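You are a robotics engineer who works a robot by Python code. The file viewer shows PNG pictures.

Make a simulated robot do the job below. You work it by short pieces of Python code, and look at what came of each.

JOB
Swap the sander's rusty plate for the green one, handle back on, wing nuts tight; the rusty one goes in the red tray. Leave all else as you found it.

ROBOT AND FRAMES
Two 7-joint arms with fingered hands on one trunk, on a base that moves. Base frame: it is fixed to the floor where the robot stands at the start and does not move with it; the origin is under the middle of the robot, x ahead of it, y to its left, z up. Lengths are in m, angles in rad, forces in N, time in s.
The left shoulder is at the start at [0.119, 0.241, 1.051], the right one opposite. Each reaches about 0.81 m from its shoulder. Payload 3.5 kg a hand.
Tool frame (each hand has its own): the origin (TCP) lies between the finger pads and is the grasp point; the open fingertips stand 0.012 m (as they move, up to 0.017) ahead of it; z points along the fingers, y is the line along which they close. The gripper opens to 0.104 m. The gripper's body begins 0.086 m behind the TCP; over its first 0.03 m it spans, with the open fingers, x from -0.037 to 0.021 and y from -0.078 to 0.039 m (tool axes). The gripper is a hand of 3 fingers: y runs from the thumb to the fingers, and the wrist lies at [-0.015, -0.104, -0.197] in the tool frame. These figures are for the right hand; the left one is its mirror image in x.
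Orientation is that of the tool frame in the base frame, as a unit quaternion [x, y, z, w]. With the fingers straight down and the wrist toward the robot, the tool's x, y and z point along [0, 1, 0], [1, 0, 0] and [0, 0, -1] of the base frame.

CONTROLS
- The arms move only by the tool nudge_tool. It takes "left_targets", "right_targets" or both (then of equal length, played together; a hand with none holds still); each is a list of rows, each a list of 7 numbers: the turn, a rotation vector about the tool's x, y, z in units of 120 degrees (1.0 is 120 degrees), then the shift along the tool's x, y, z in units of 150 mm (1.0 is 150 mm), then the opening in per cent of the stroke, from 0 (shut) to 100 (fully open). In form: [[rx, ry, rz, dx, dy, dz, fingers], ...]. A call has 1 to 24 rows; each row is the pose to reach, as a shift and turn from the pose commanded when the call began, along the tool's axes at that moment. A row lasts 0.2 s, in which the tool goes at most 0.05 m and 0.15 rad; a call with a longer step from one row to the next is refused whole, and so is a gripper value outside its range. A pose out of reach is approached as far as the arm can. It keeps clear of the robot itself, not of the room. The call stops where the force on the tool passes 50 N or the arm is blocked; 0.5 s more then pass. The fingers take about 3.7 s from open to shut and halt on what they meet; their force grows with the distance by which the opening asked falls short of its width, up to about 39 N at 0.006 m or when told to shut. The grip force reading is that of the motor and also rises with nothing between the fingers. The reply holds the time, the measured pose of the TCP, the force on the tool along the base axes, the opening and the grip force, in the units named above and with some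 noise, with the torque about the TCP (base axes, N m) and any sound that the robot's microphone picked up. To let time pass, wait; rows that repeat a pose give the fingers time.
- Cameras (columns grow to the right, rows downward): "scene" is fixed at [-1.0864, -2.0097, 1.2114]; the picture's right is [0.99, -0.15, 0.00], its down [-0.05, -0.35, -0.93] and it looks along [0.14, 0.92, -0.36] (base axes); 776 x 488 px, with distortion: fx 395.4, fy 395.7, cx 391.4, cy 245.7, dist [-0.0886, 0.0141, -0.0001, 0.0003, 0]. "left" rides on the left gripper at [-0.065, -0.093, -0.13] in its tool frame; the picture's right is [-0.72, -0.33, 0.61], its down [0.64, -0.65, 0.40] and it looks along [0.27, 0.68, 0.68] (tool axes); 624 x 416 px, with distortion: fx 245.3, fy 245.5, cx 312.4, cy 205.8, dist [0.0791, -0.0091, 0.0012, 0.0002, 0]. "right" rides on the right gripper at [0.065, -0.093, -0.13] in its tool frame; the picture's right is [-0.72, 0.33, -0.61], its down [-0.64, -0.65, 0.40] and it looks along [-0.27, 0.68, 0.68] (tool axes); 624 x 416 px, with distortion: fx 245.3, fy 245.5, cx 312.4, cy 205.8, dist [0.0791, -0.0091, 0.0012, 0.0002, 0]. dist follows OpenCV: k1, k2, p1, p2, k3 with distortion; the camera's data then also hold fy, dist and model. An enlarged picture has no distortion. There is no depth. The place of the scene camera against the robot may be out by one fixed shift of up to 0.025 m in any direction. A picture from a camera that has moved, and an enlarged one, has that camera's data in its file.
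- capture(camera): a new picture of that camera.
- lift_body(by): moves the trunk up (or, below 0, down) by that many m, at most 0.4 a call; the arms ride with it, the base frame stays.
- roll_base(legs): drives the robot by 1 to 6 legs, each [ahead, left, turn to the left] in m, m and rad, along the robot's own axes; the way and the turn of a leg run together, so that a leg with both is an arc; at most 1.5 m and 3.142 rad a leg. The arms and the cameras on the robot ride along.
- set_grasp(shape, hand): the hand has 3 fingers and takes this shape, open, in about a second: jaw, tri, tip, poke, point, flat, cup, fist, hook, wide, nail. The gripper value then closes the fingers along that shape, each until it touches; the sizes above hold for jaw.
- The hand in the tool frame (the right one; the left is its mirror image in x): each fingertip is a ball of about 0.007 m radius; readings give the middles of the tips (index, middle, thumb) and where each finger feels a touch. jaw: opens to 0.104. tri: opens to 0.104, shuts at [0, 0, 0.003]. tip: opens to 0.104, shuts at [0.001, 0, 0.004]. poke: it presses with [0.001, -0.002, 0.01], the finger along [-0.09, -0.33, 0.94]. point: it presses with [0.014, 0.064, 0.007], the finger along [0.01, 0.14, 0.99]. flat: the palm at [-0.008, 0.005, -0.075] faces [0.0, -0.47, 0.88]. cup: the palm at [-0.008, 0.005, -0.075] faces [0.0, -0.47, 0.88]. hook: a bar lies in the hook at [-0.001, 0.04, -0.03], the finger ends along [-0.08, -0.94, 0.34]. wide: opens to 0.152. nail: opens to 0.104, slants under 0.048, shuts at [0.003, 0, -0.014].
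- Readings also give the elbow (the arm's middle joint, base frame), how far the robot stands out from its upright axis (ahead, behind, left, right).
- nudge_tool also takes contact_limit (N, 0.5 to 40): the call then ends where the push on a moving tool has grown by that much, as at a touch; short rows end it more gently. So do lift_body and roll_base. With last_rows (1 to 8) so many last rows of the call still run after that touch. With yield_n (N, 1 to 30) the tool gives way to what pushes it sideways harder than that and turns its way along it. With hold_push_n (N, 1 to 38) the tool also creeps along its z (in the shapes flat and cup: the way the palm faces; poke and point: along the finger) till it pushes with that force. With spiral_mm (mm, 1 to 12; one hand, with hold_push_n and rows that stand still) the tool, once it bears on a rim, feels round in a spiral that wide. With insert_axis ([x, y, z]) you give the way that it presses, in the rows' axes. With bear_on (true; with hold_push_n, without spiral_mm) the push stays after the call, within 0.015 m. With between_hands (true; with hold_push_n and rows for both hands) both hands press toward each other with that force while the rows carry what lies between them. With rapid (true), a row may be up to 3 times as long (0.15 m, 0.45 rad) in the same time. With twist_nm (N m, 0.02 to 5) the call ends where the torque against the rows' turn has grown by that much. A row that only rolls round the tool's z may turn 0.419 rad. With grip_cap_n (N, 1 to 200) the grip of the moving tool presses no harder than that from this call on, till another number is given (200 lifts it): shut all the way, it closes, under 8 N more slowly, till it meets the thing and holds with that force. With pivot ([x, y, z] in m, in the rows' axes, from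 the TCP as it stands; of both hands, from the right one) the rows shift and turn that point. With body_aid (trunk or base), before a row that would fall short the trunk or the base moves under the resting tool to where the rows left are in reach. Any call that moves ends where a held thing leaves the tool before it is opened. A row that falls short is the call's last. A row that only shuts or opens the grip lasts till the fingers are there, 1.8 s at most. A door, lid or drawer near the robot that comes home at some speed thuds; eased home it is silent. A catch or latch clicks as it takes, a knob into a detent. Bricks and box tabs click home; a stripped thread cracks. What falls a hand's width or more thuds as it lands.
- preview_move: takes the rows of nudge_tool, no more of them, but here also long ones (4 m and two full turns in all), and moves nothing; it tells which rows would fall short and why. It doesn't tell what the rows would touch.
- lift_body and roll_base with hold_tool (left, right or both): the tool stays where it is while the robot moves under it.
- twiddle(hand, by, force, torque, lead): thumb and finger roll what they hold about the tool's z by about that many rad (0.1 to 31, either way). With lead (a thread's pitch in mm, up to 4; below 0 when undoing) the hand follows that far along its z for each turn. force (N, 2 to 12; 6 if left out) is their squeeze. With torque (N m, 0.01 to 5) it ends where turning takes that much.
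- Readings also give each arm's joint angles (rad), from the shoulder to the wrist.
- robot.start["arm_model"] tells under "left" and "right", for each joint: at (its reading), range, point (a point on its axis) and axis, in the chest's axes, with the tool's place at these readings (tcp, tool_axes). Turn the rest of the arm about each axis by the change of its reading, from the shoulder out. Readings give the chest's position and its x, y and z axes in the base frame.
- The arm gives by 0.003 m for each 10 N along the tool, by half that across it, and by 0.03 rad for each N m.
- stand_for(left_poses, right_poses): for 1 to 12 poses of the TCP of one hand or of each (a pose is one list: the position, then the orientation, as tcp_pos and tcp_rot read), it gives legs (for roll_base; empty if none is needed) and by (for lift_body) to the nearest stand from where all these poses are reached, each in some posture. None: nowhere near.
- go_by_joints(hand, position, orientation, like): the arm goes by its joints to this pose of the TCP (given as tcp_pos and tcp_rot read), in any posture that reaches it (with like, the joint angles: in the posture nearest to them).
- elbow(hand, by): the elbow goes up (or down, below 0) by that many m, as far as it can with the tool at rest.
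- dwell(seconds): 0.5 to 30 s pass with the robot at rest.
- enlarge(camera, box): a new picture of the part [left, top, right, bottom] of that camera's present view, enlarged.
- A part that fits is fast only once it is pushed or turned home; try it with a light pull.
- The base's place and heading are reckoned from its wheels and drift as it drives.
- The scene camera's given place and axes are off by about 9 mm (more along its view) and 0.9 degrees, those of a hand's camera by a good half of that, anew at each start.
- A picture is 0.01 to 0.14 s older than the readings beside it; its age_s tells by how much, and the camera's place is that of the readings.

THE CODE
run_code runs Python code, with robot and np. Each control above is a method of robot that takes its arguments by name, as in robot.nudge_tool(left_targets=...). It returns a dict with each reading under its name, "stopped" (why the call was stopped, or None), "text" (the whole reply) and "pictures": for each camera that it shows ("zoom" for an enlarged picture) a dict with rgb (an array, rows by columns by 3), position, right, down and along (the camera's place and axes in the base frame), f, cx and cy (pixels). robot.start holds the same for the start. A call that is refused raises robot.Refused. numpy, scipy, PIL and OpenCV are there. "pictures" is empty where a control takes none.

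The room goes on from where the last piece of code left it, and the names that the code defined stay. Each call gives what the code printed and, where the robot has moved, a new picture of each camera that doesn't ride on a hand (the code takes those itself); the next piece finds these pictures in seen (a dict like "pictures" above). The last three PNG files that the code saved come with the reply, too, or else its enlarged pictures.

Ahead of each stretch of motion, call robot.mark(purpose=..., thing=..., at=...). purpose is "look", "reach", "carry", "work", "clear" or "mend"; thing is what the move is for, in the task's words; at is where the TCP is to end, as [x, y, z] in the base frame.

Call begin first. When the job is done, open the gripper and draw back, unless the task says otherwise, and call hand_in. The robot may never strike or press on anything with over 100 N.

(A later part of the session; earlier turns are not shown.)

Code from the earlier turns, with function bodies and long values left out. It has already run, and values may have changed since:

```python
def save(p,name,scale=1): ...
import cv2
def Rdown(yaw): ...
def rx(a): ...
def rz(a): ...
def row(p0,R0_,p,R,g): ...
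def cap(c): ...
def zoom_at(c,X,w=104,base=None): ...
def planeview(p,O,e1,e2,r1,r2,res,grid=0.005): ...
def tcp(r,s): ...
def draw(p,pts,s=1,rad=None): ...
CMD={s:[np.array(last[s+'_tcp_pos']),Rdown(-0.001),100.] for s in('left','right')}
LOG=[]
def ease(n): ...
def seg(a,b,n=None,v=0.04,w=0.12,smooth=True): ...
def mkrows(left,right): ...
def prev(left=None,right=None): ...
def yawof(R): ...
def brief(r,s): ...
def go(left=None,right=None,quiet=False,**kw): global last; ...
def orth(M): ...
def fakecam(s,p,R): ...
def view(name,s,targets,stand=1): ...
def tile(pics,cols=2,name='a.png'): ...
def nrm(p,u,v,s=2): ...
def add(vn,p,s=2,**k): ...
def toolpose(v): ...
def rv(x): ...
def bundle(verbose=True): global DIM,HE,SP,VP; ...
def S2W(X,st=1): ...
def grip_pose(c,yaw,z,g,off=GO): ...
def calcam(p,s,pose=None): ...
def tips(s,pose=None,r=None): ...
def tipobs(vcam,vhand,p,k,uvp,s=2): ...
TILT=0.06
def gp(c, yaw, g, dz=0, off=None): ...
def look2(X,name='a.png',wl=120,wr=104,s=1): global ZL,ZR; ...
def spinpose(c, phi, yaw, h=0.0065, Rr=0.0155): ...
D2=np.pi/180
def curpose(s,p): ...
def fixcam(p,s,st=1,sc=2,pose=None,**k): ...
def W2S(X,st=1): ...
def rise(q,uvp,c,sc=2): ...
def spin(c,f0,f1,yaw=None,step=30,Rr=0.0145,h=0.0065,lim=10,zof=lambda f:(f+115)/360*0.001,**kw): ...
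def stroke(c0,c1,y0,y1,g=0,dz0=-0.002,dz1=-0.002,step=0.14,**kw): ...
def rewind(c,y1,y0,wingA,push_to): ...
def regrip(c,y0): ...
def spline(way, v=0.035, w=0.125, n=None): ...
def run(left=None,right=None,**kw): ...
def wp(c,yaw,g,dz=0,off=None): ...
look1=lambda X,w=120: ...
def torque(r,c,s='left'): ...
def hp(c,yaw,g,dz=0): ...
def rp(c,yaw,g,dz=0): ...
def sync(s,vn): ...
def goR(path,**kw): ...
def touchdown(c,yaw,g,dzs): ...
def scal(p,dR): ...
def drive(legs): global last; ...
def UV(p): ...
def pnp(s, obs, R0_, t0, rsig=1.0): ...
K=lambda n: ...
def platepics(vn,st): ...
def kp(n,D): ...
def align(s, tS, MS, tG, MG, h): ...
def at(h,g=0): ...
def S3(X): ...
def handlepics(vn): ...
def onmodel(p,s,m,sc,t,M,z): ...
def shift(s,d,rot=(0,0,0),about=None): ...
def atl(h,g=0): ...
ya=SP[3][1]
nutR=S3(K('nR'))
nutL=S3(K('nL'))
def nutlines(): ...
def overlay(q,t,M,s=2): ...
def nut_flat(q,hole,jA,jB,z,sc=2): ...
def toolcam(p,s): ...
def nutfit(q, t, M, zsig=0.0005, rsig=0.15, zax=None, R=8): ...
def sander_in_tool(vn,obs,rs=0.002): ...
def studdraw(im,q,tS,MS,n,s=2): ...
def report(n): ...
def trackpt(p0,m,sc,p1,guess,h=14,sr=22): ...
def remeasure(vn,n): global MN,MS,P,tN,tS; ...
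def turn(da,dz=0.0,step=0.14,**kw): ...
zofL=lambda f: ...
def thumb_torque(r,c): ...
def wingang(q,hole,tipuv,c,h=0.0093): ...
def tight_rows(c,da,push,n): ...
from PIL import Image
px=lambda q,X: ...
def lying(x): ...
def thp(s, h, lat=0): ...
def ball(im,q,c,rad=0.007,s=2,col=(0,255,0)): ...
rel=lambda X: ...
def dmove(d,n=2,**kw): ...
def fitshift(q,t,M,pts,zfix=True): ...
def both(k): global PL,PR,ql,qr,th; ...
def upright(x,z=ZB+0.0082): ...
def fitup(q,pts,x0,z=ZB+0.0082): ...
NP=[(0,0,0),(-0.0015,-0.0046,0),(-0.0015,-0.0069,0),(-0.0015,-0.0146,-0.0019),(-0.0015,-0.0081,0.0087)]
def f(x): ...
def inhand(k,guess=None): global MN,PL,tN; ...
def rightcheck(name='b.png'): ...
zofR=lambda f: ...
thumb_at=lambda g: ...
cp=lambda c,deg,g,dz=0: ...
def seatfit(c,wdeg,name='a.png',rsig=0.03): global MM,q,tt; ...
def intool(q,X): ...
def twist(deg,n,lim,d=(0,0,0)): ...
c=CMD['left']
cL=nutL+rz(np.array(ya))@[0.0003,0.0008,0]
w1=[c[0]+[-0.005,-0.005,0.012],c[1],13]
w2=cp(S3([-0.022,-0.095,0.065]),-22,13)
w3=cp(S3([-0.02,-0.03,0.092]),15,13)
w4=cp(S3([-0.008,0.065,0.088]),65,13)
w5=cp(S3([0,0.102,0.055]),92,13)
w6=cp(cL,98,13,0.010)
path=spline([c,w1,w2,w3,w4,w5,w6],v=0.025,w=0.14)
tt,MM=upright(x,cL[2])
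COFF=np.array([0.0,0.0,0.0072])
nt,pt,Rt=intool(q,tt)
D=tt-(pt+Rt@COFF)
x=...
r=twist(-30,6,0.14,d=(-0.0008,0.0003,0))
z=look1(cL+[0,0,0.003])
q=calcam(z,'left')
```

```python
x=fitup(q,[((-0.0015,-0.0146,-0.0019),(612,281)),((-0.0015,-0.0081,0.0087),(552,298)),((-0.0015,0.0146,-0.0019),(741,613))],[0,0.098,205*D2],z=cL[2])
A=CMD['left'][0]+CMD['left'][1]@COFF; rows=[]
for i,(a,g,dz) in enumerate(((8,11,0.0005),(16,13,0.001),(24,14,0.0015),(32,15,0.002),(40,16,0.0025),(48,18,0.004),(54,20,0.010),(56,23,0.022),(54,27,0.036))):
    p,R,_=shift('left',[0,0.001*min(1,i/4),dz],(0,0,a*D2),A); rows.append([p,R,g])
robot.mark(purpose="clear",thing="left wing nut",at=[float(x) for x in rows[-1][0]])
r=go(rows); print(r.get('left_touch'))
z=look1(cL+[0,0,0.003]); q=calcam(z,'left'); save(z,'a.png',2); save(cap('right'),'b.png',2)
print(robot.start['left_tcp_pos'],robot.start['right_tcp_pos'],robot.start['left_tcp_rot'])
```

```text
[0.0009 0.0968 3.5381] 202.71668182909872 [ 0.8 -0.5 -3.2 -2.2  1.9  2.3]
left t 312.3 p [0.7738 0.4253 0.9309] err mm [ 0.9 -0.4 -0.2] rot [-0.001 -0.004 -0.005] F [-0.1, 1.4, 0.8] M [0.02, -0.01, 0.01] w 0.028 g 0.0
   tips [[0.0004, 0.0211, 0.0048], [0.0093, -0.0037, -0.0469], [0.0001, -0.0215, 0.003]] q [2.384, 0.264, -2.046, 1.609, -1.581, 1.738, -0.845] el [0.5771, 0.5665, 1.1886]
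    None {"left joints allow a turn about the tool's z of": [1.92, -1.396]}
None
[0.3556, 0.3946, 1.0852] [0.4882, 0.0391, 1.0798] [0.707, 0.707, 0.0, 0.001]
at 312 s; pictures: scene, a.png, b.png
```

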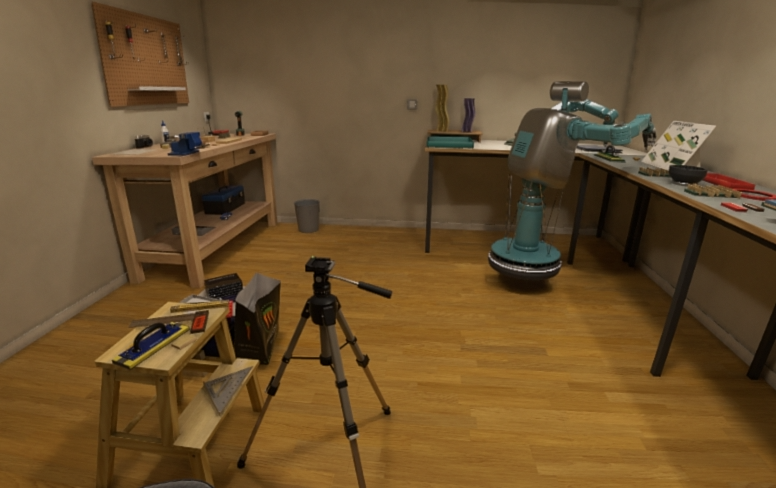

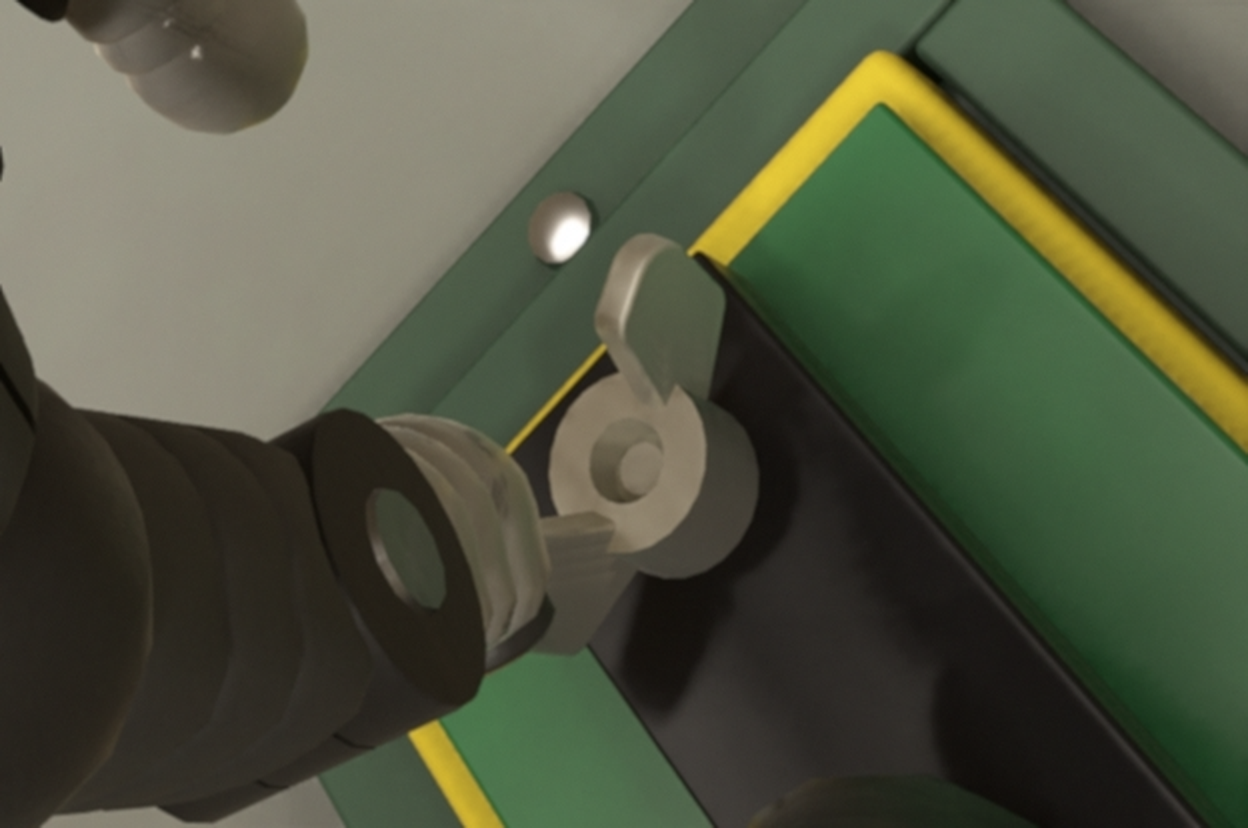

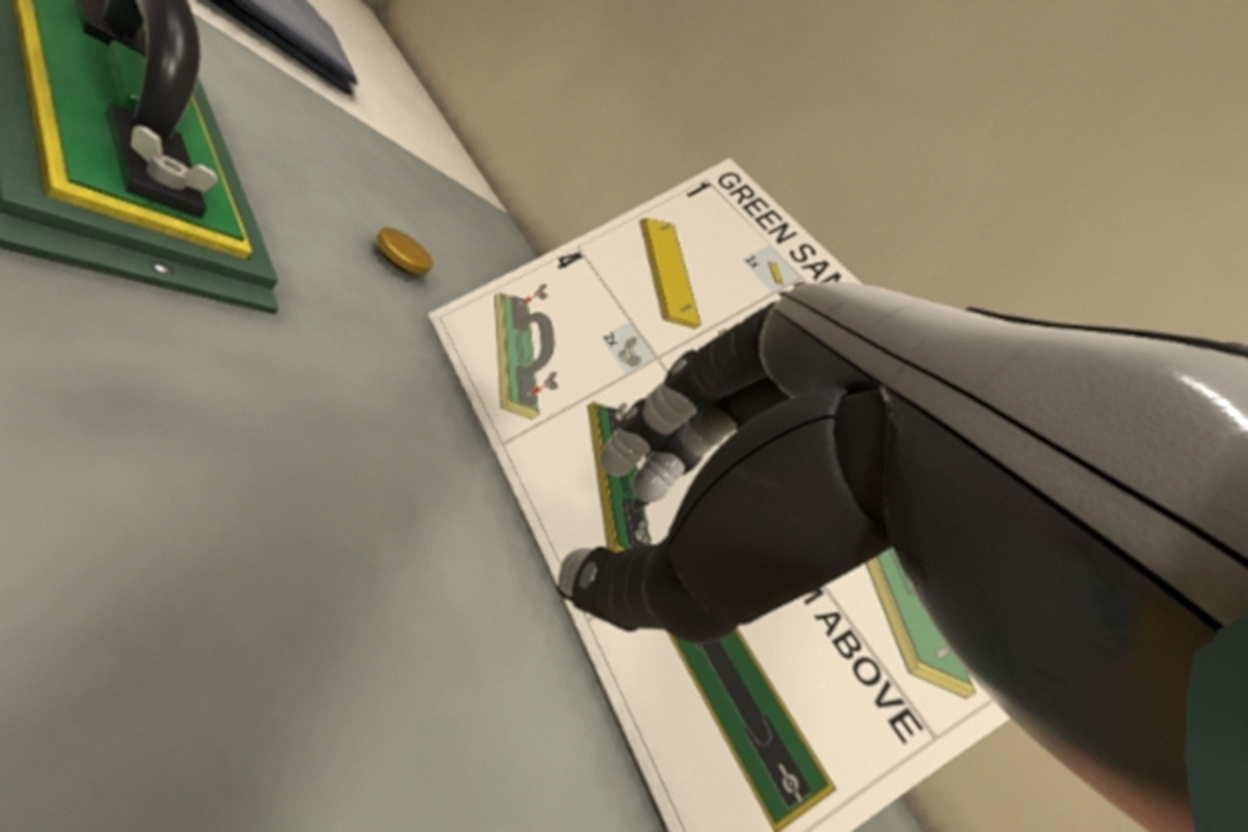

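```python
x=fitup(q,list(zip(NP,[(627,461),(666,403),(677,384),(725,296),(622,337)])),[0,0.098,205*D2],z=cL[2])
c=CMD['left']; cr=CMD['right']
wl=[c,[c[0]+[-0.004,0.012,0.05],Rdown(ya+1.25)@rx(np.array(-TILT)),45],[np.array([0.66,0.52,1.06]),Rdown(0.0)@rx(np.array(-0.1)),100]]
pl=spline(wl,v=0.025,w=0.11); pr=seg(cr,[np.array([0.62,-0.03,1.07]),Rdown(0.1)@rx(np.array(-0.2)),100],n=len(pl)); print(len(pl))
prev(pl,pr)
if np.degrees(x[2])<216:
    robot.mark(purpose="clear",thing="sander",at=[0.66,0.52,1.06])
    r=go(pl,pr)
    bl=cap('left'); br=cap('right'); save(bl,'a.png',2); save(br,'b.png',2); save(zoom_at('left',S3([0,0,0.01]),260,bl),'c.png',2)
```

```text
[-0.0002  0.0969  3.5811] 205.18468392396804 [ 0.6 -0.8 -0.8  6.9 -0.6 -2.3  0.8 -0.2 -0.1 -3.5]
13
every row is in reach
left fingertips at the last pose, as now bent (base frame): [[0.683, 0.52, 1.058], [0.653, 0.529, 1.106], [0.64, 0.52, 1.055]]
right fingertips at the last pose, as now bent (base frame): [[0.641, -0.021, 1.07], [0.643, -0.038, 1.07], [0.596, -0.031, 1.062]]
left t 315.4 p [0.6614 0.5214 1.06  ] err mm [1.4 1.4 0. ] rot [-0.002 -0.005 -0.009] F [0.3, -0.1, -0.1] M [0.01, -0.01, 0.01] w 0.095 g 0.0
   tips [[-0.0009, 0.056, 0.0031], [0.0093, -0.0037, -0.0469], [-0.0001, -0.0591, 0.0018]] q [2.621, 1.152, -1.635, 2.262, -1.593, 1.527, -2.03] el [0.4189, 0.7762, 1.1508]
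    None {"left joints allow a turn about the tool's z of": [0.698, -4.189]}
right t 315.4 p [ 0.6196 -0.0291  1.0689] err mm [-0.4  0.9 -1.1] rot [ 0.006 -0.008 -0.001] F [-0.2, -0.6, 0.4] M [0.02, 0.02, 0.01] w 0.0962 g 0.2
   tips [[0.0057, 0.0589, 0.0023], [-0.011, 0.0596, 0.0039], [0.0003, -0.0596, 0.0008]] q [2.173, 1.424, -1.025, 2.375, -1.557, 1.571, -2.279] el [0.3637, -0.2663, 1.0857]
    None {"right joints allow a turn about the tool's z of": [1.571, -0.524]}
at 316 s; pictures: scene, a.png, b.png, c.png
```

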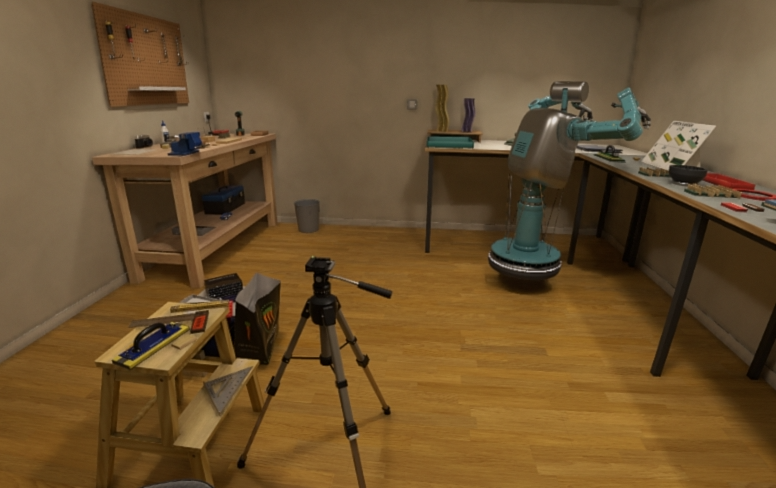

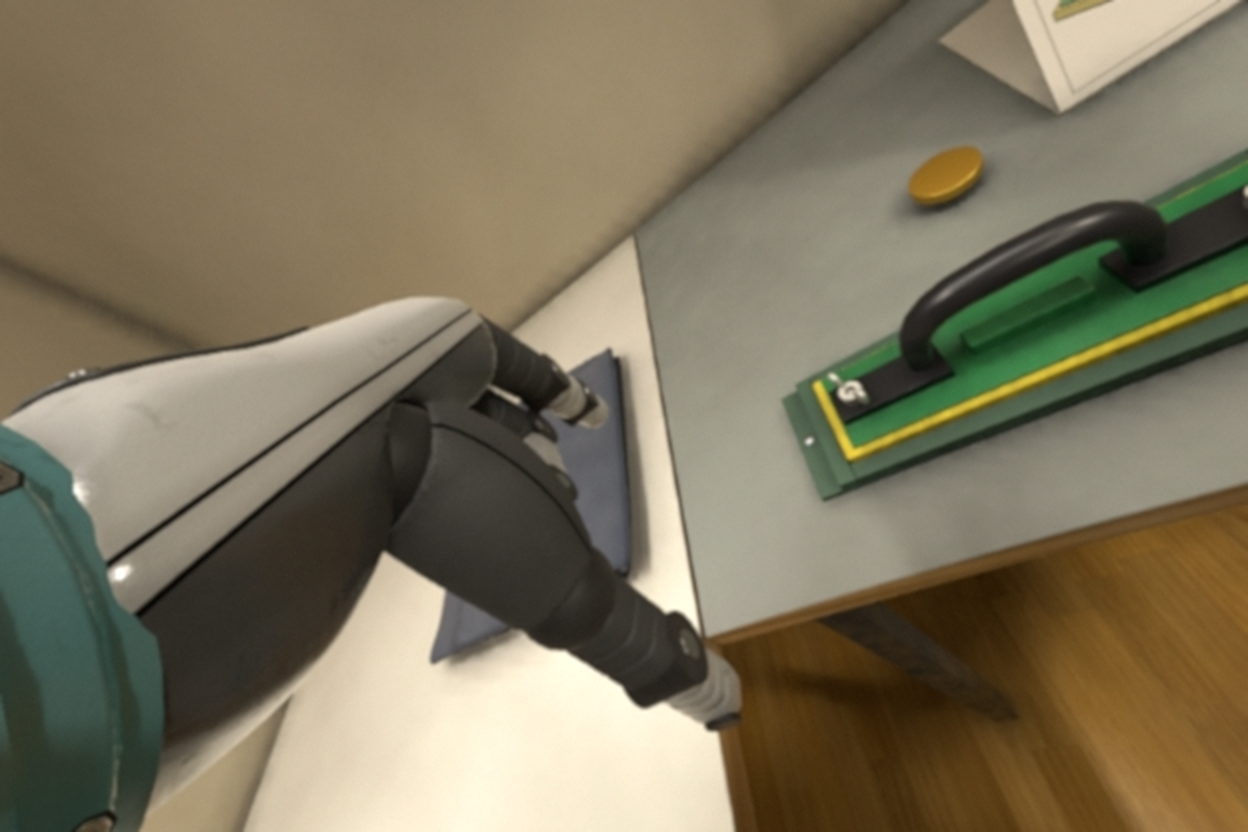

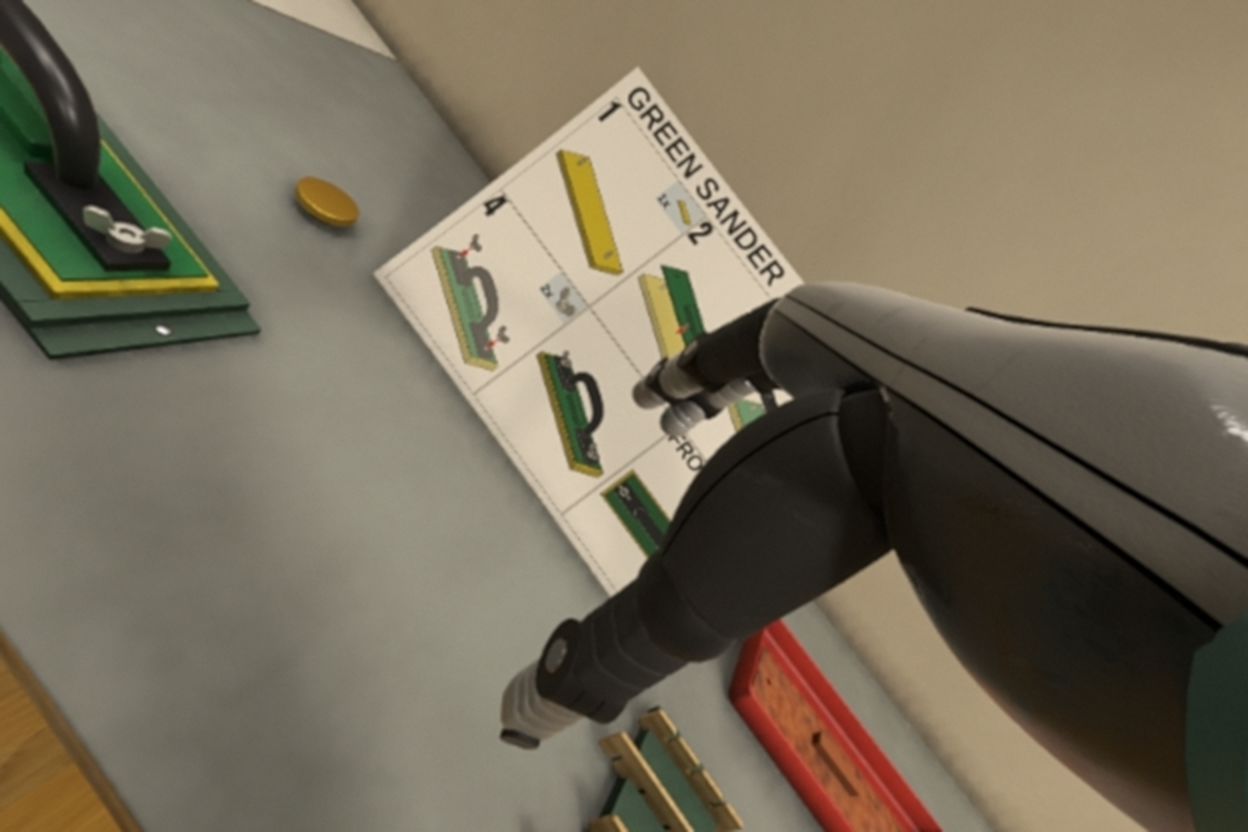

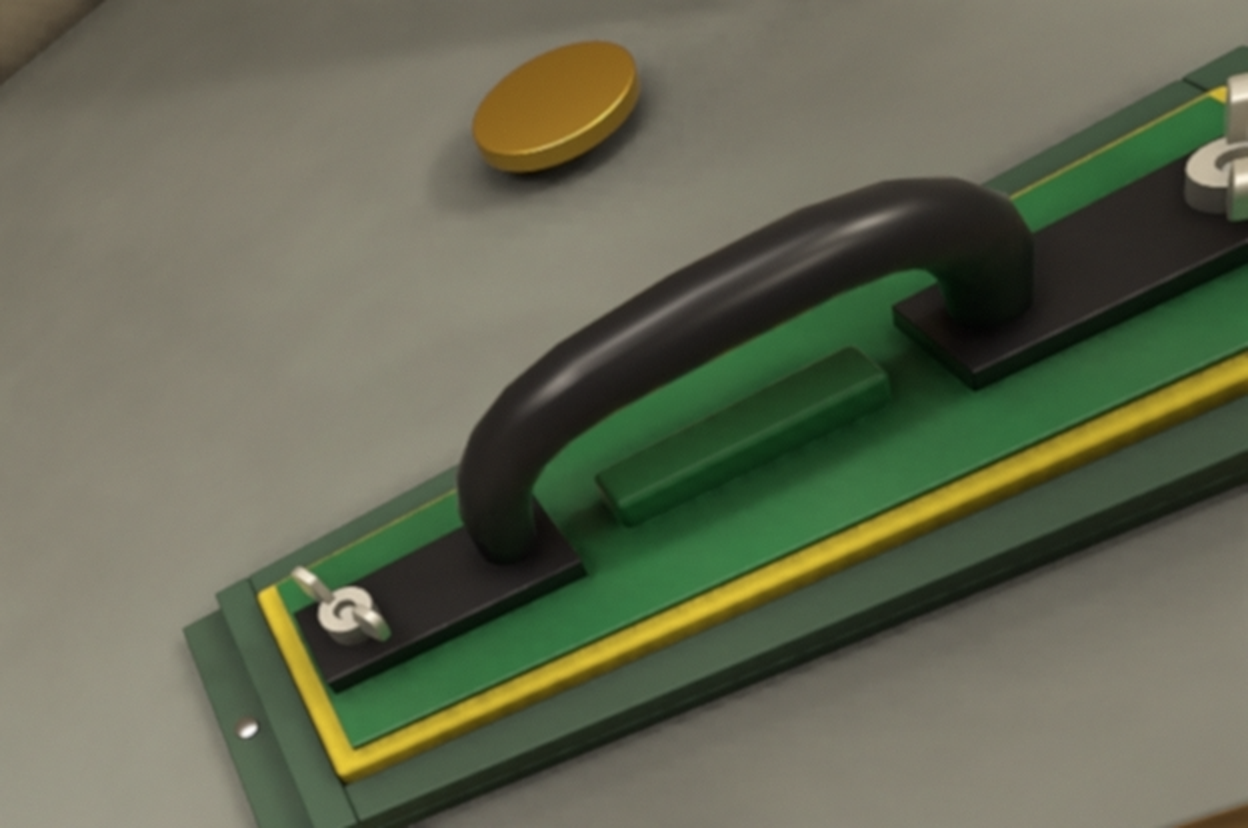

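```python
a=np.asarray(robot.start['pictures']['scene']['rgb'])[80:240,410:776]; b=np.asarray(cap('scene')['rgb'])[80:240,410:776]
Image.fromarray(cv2.resize(np.concatenate([a,b],0).astype(np.uint8),None,fx=3.2,fy=3.2,interpolation=cv2.INTER_CUBIC)).save('a.png')
save(robot.enlarge(camera='right',box=[340,296,520,416])['pictures']['zoom'],'b.png',2); save(zoom_at('right',nutR),'c.png',2)
import re
for r_,c_ in LOG:
    for l in r_['text'].splitlines():
        if re.search('sound|crack|thud|click|heard|microphone',l): print(r_['clock'],l)
print(max(np.linalg.norm(r_[s+'_force']) for r_,c_ in LOG for s in('left','right')))
```

```text
17.569860557215588
at 319 s; pictures: a.png, b.png, c.png
```

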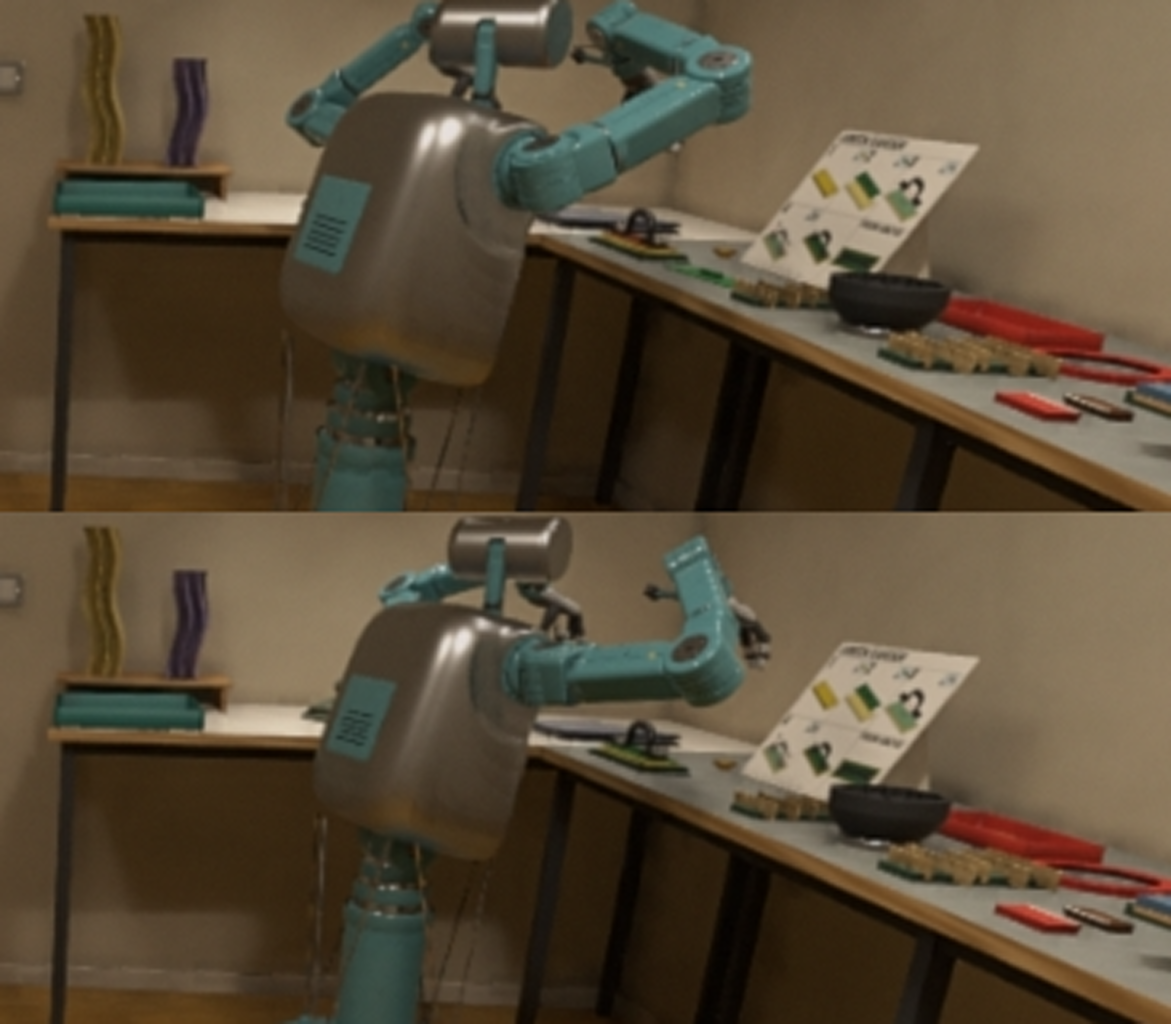

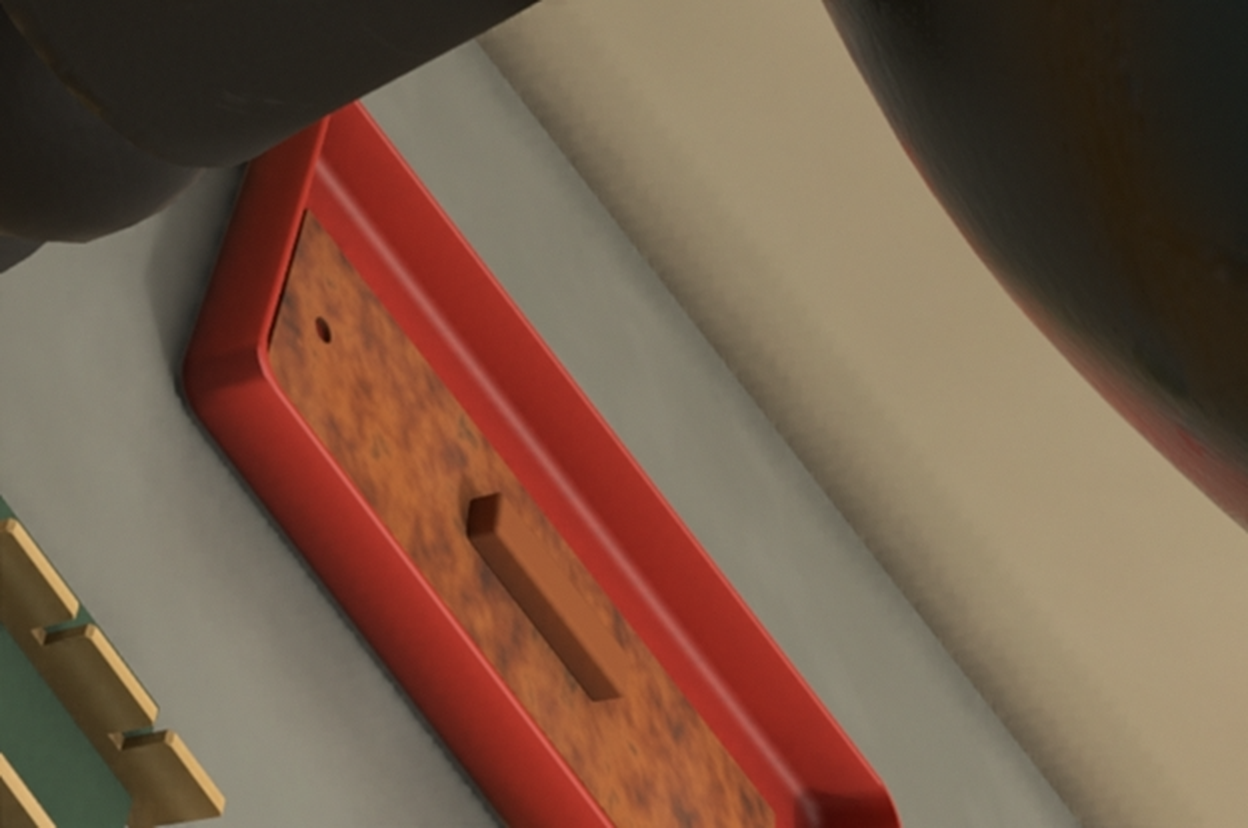

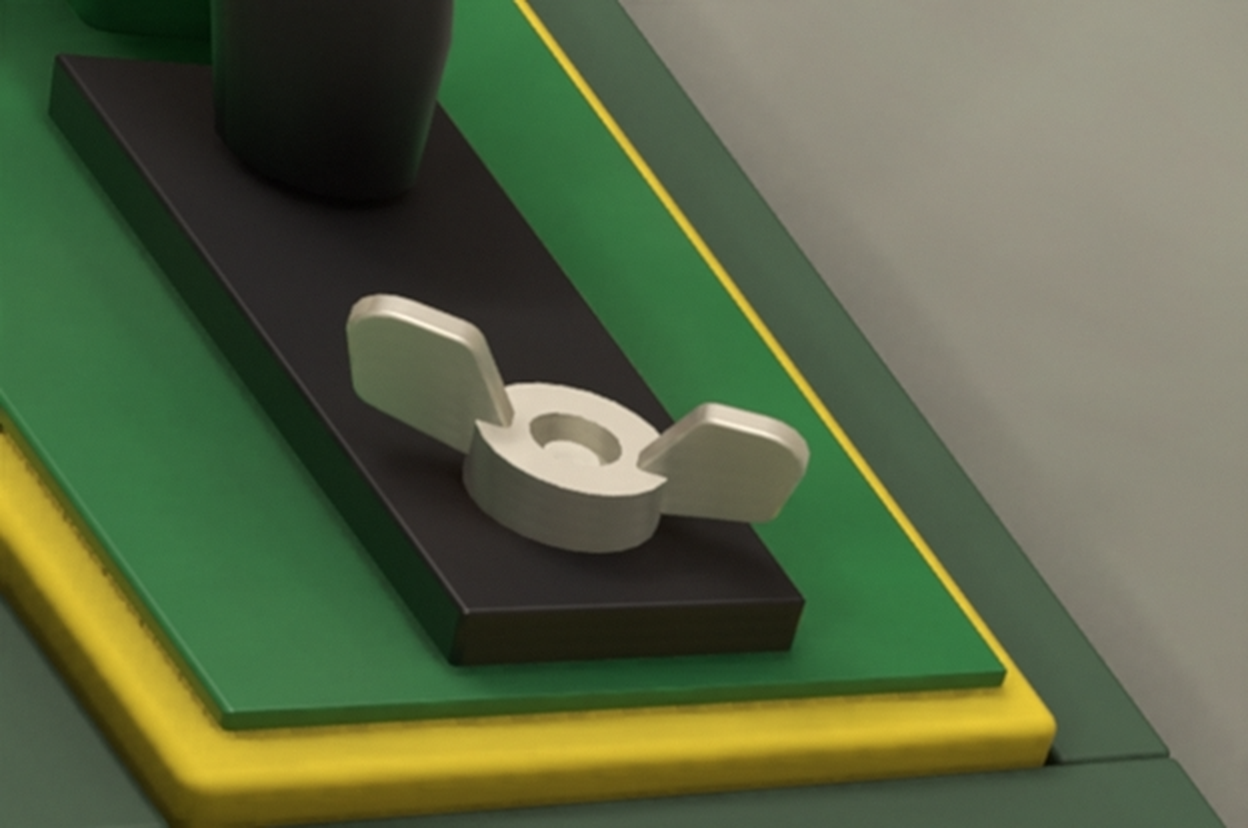

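Request:
hand_in()

```text
Handed in.
```

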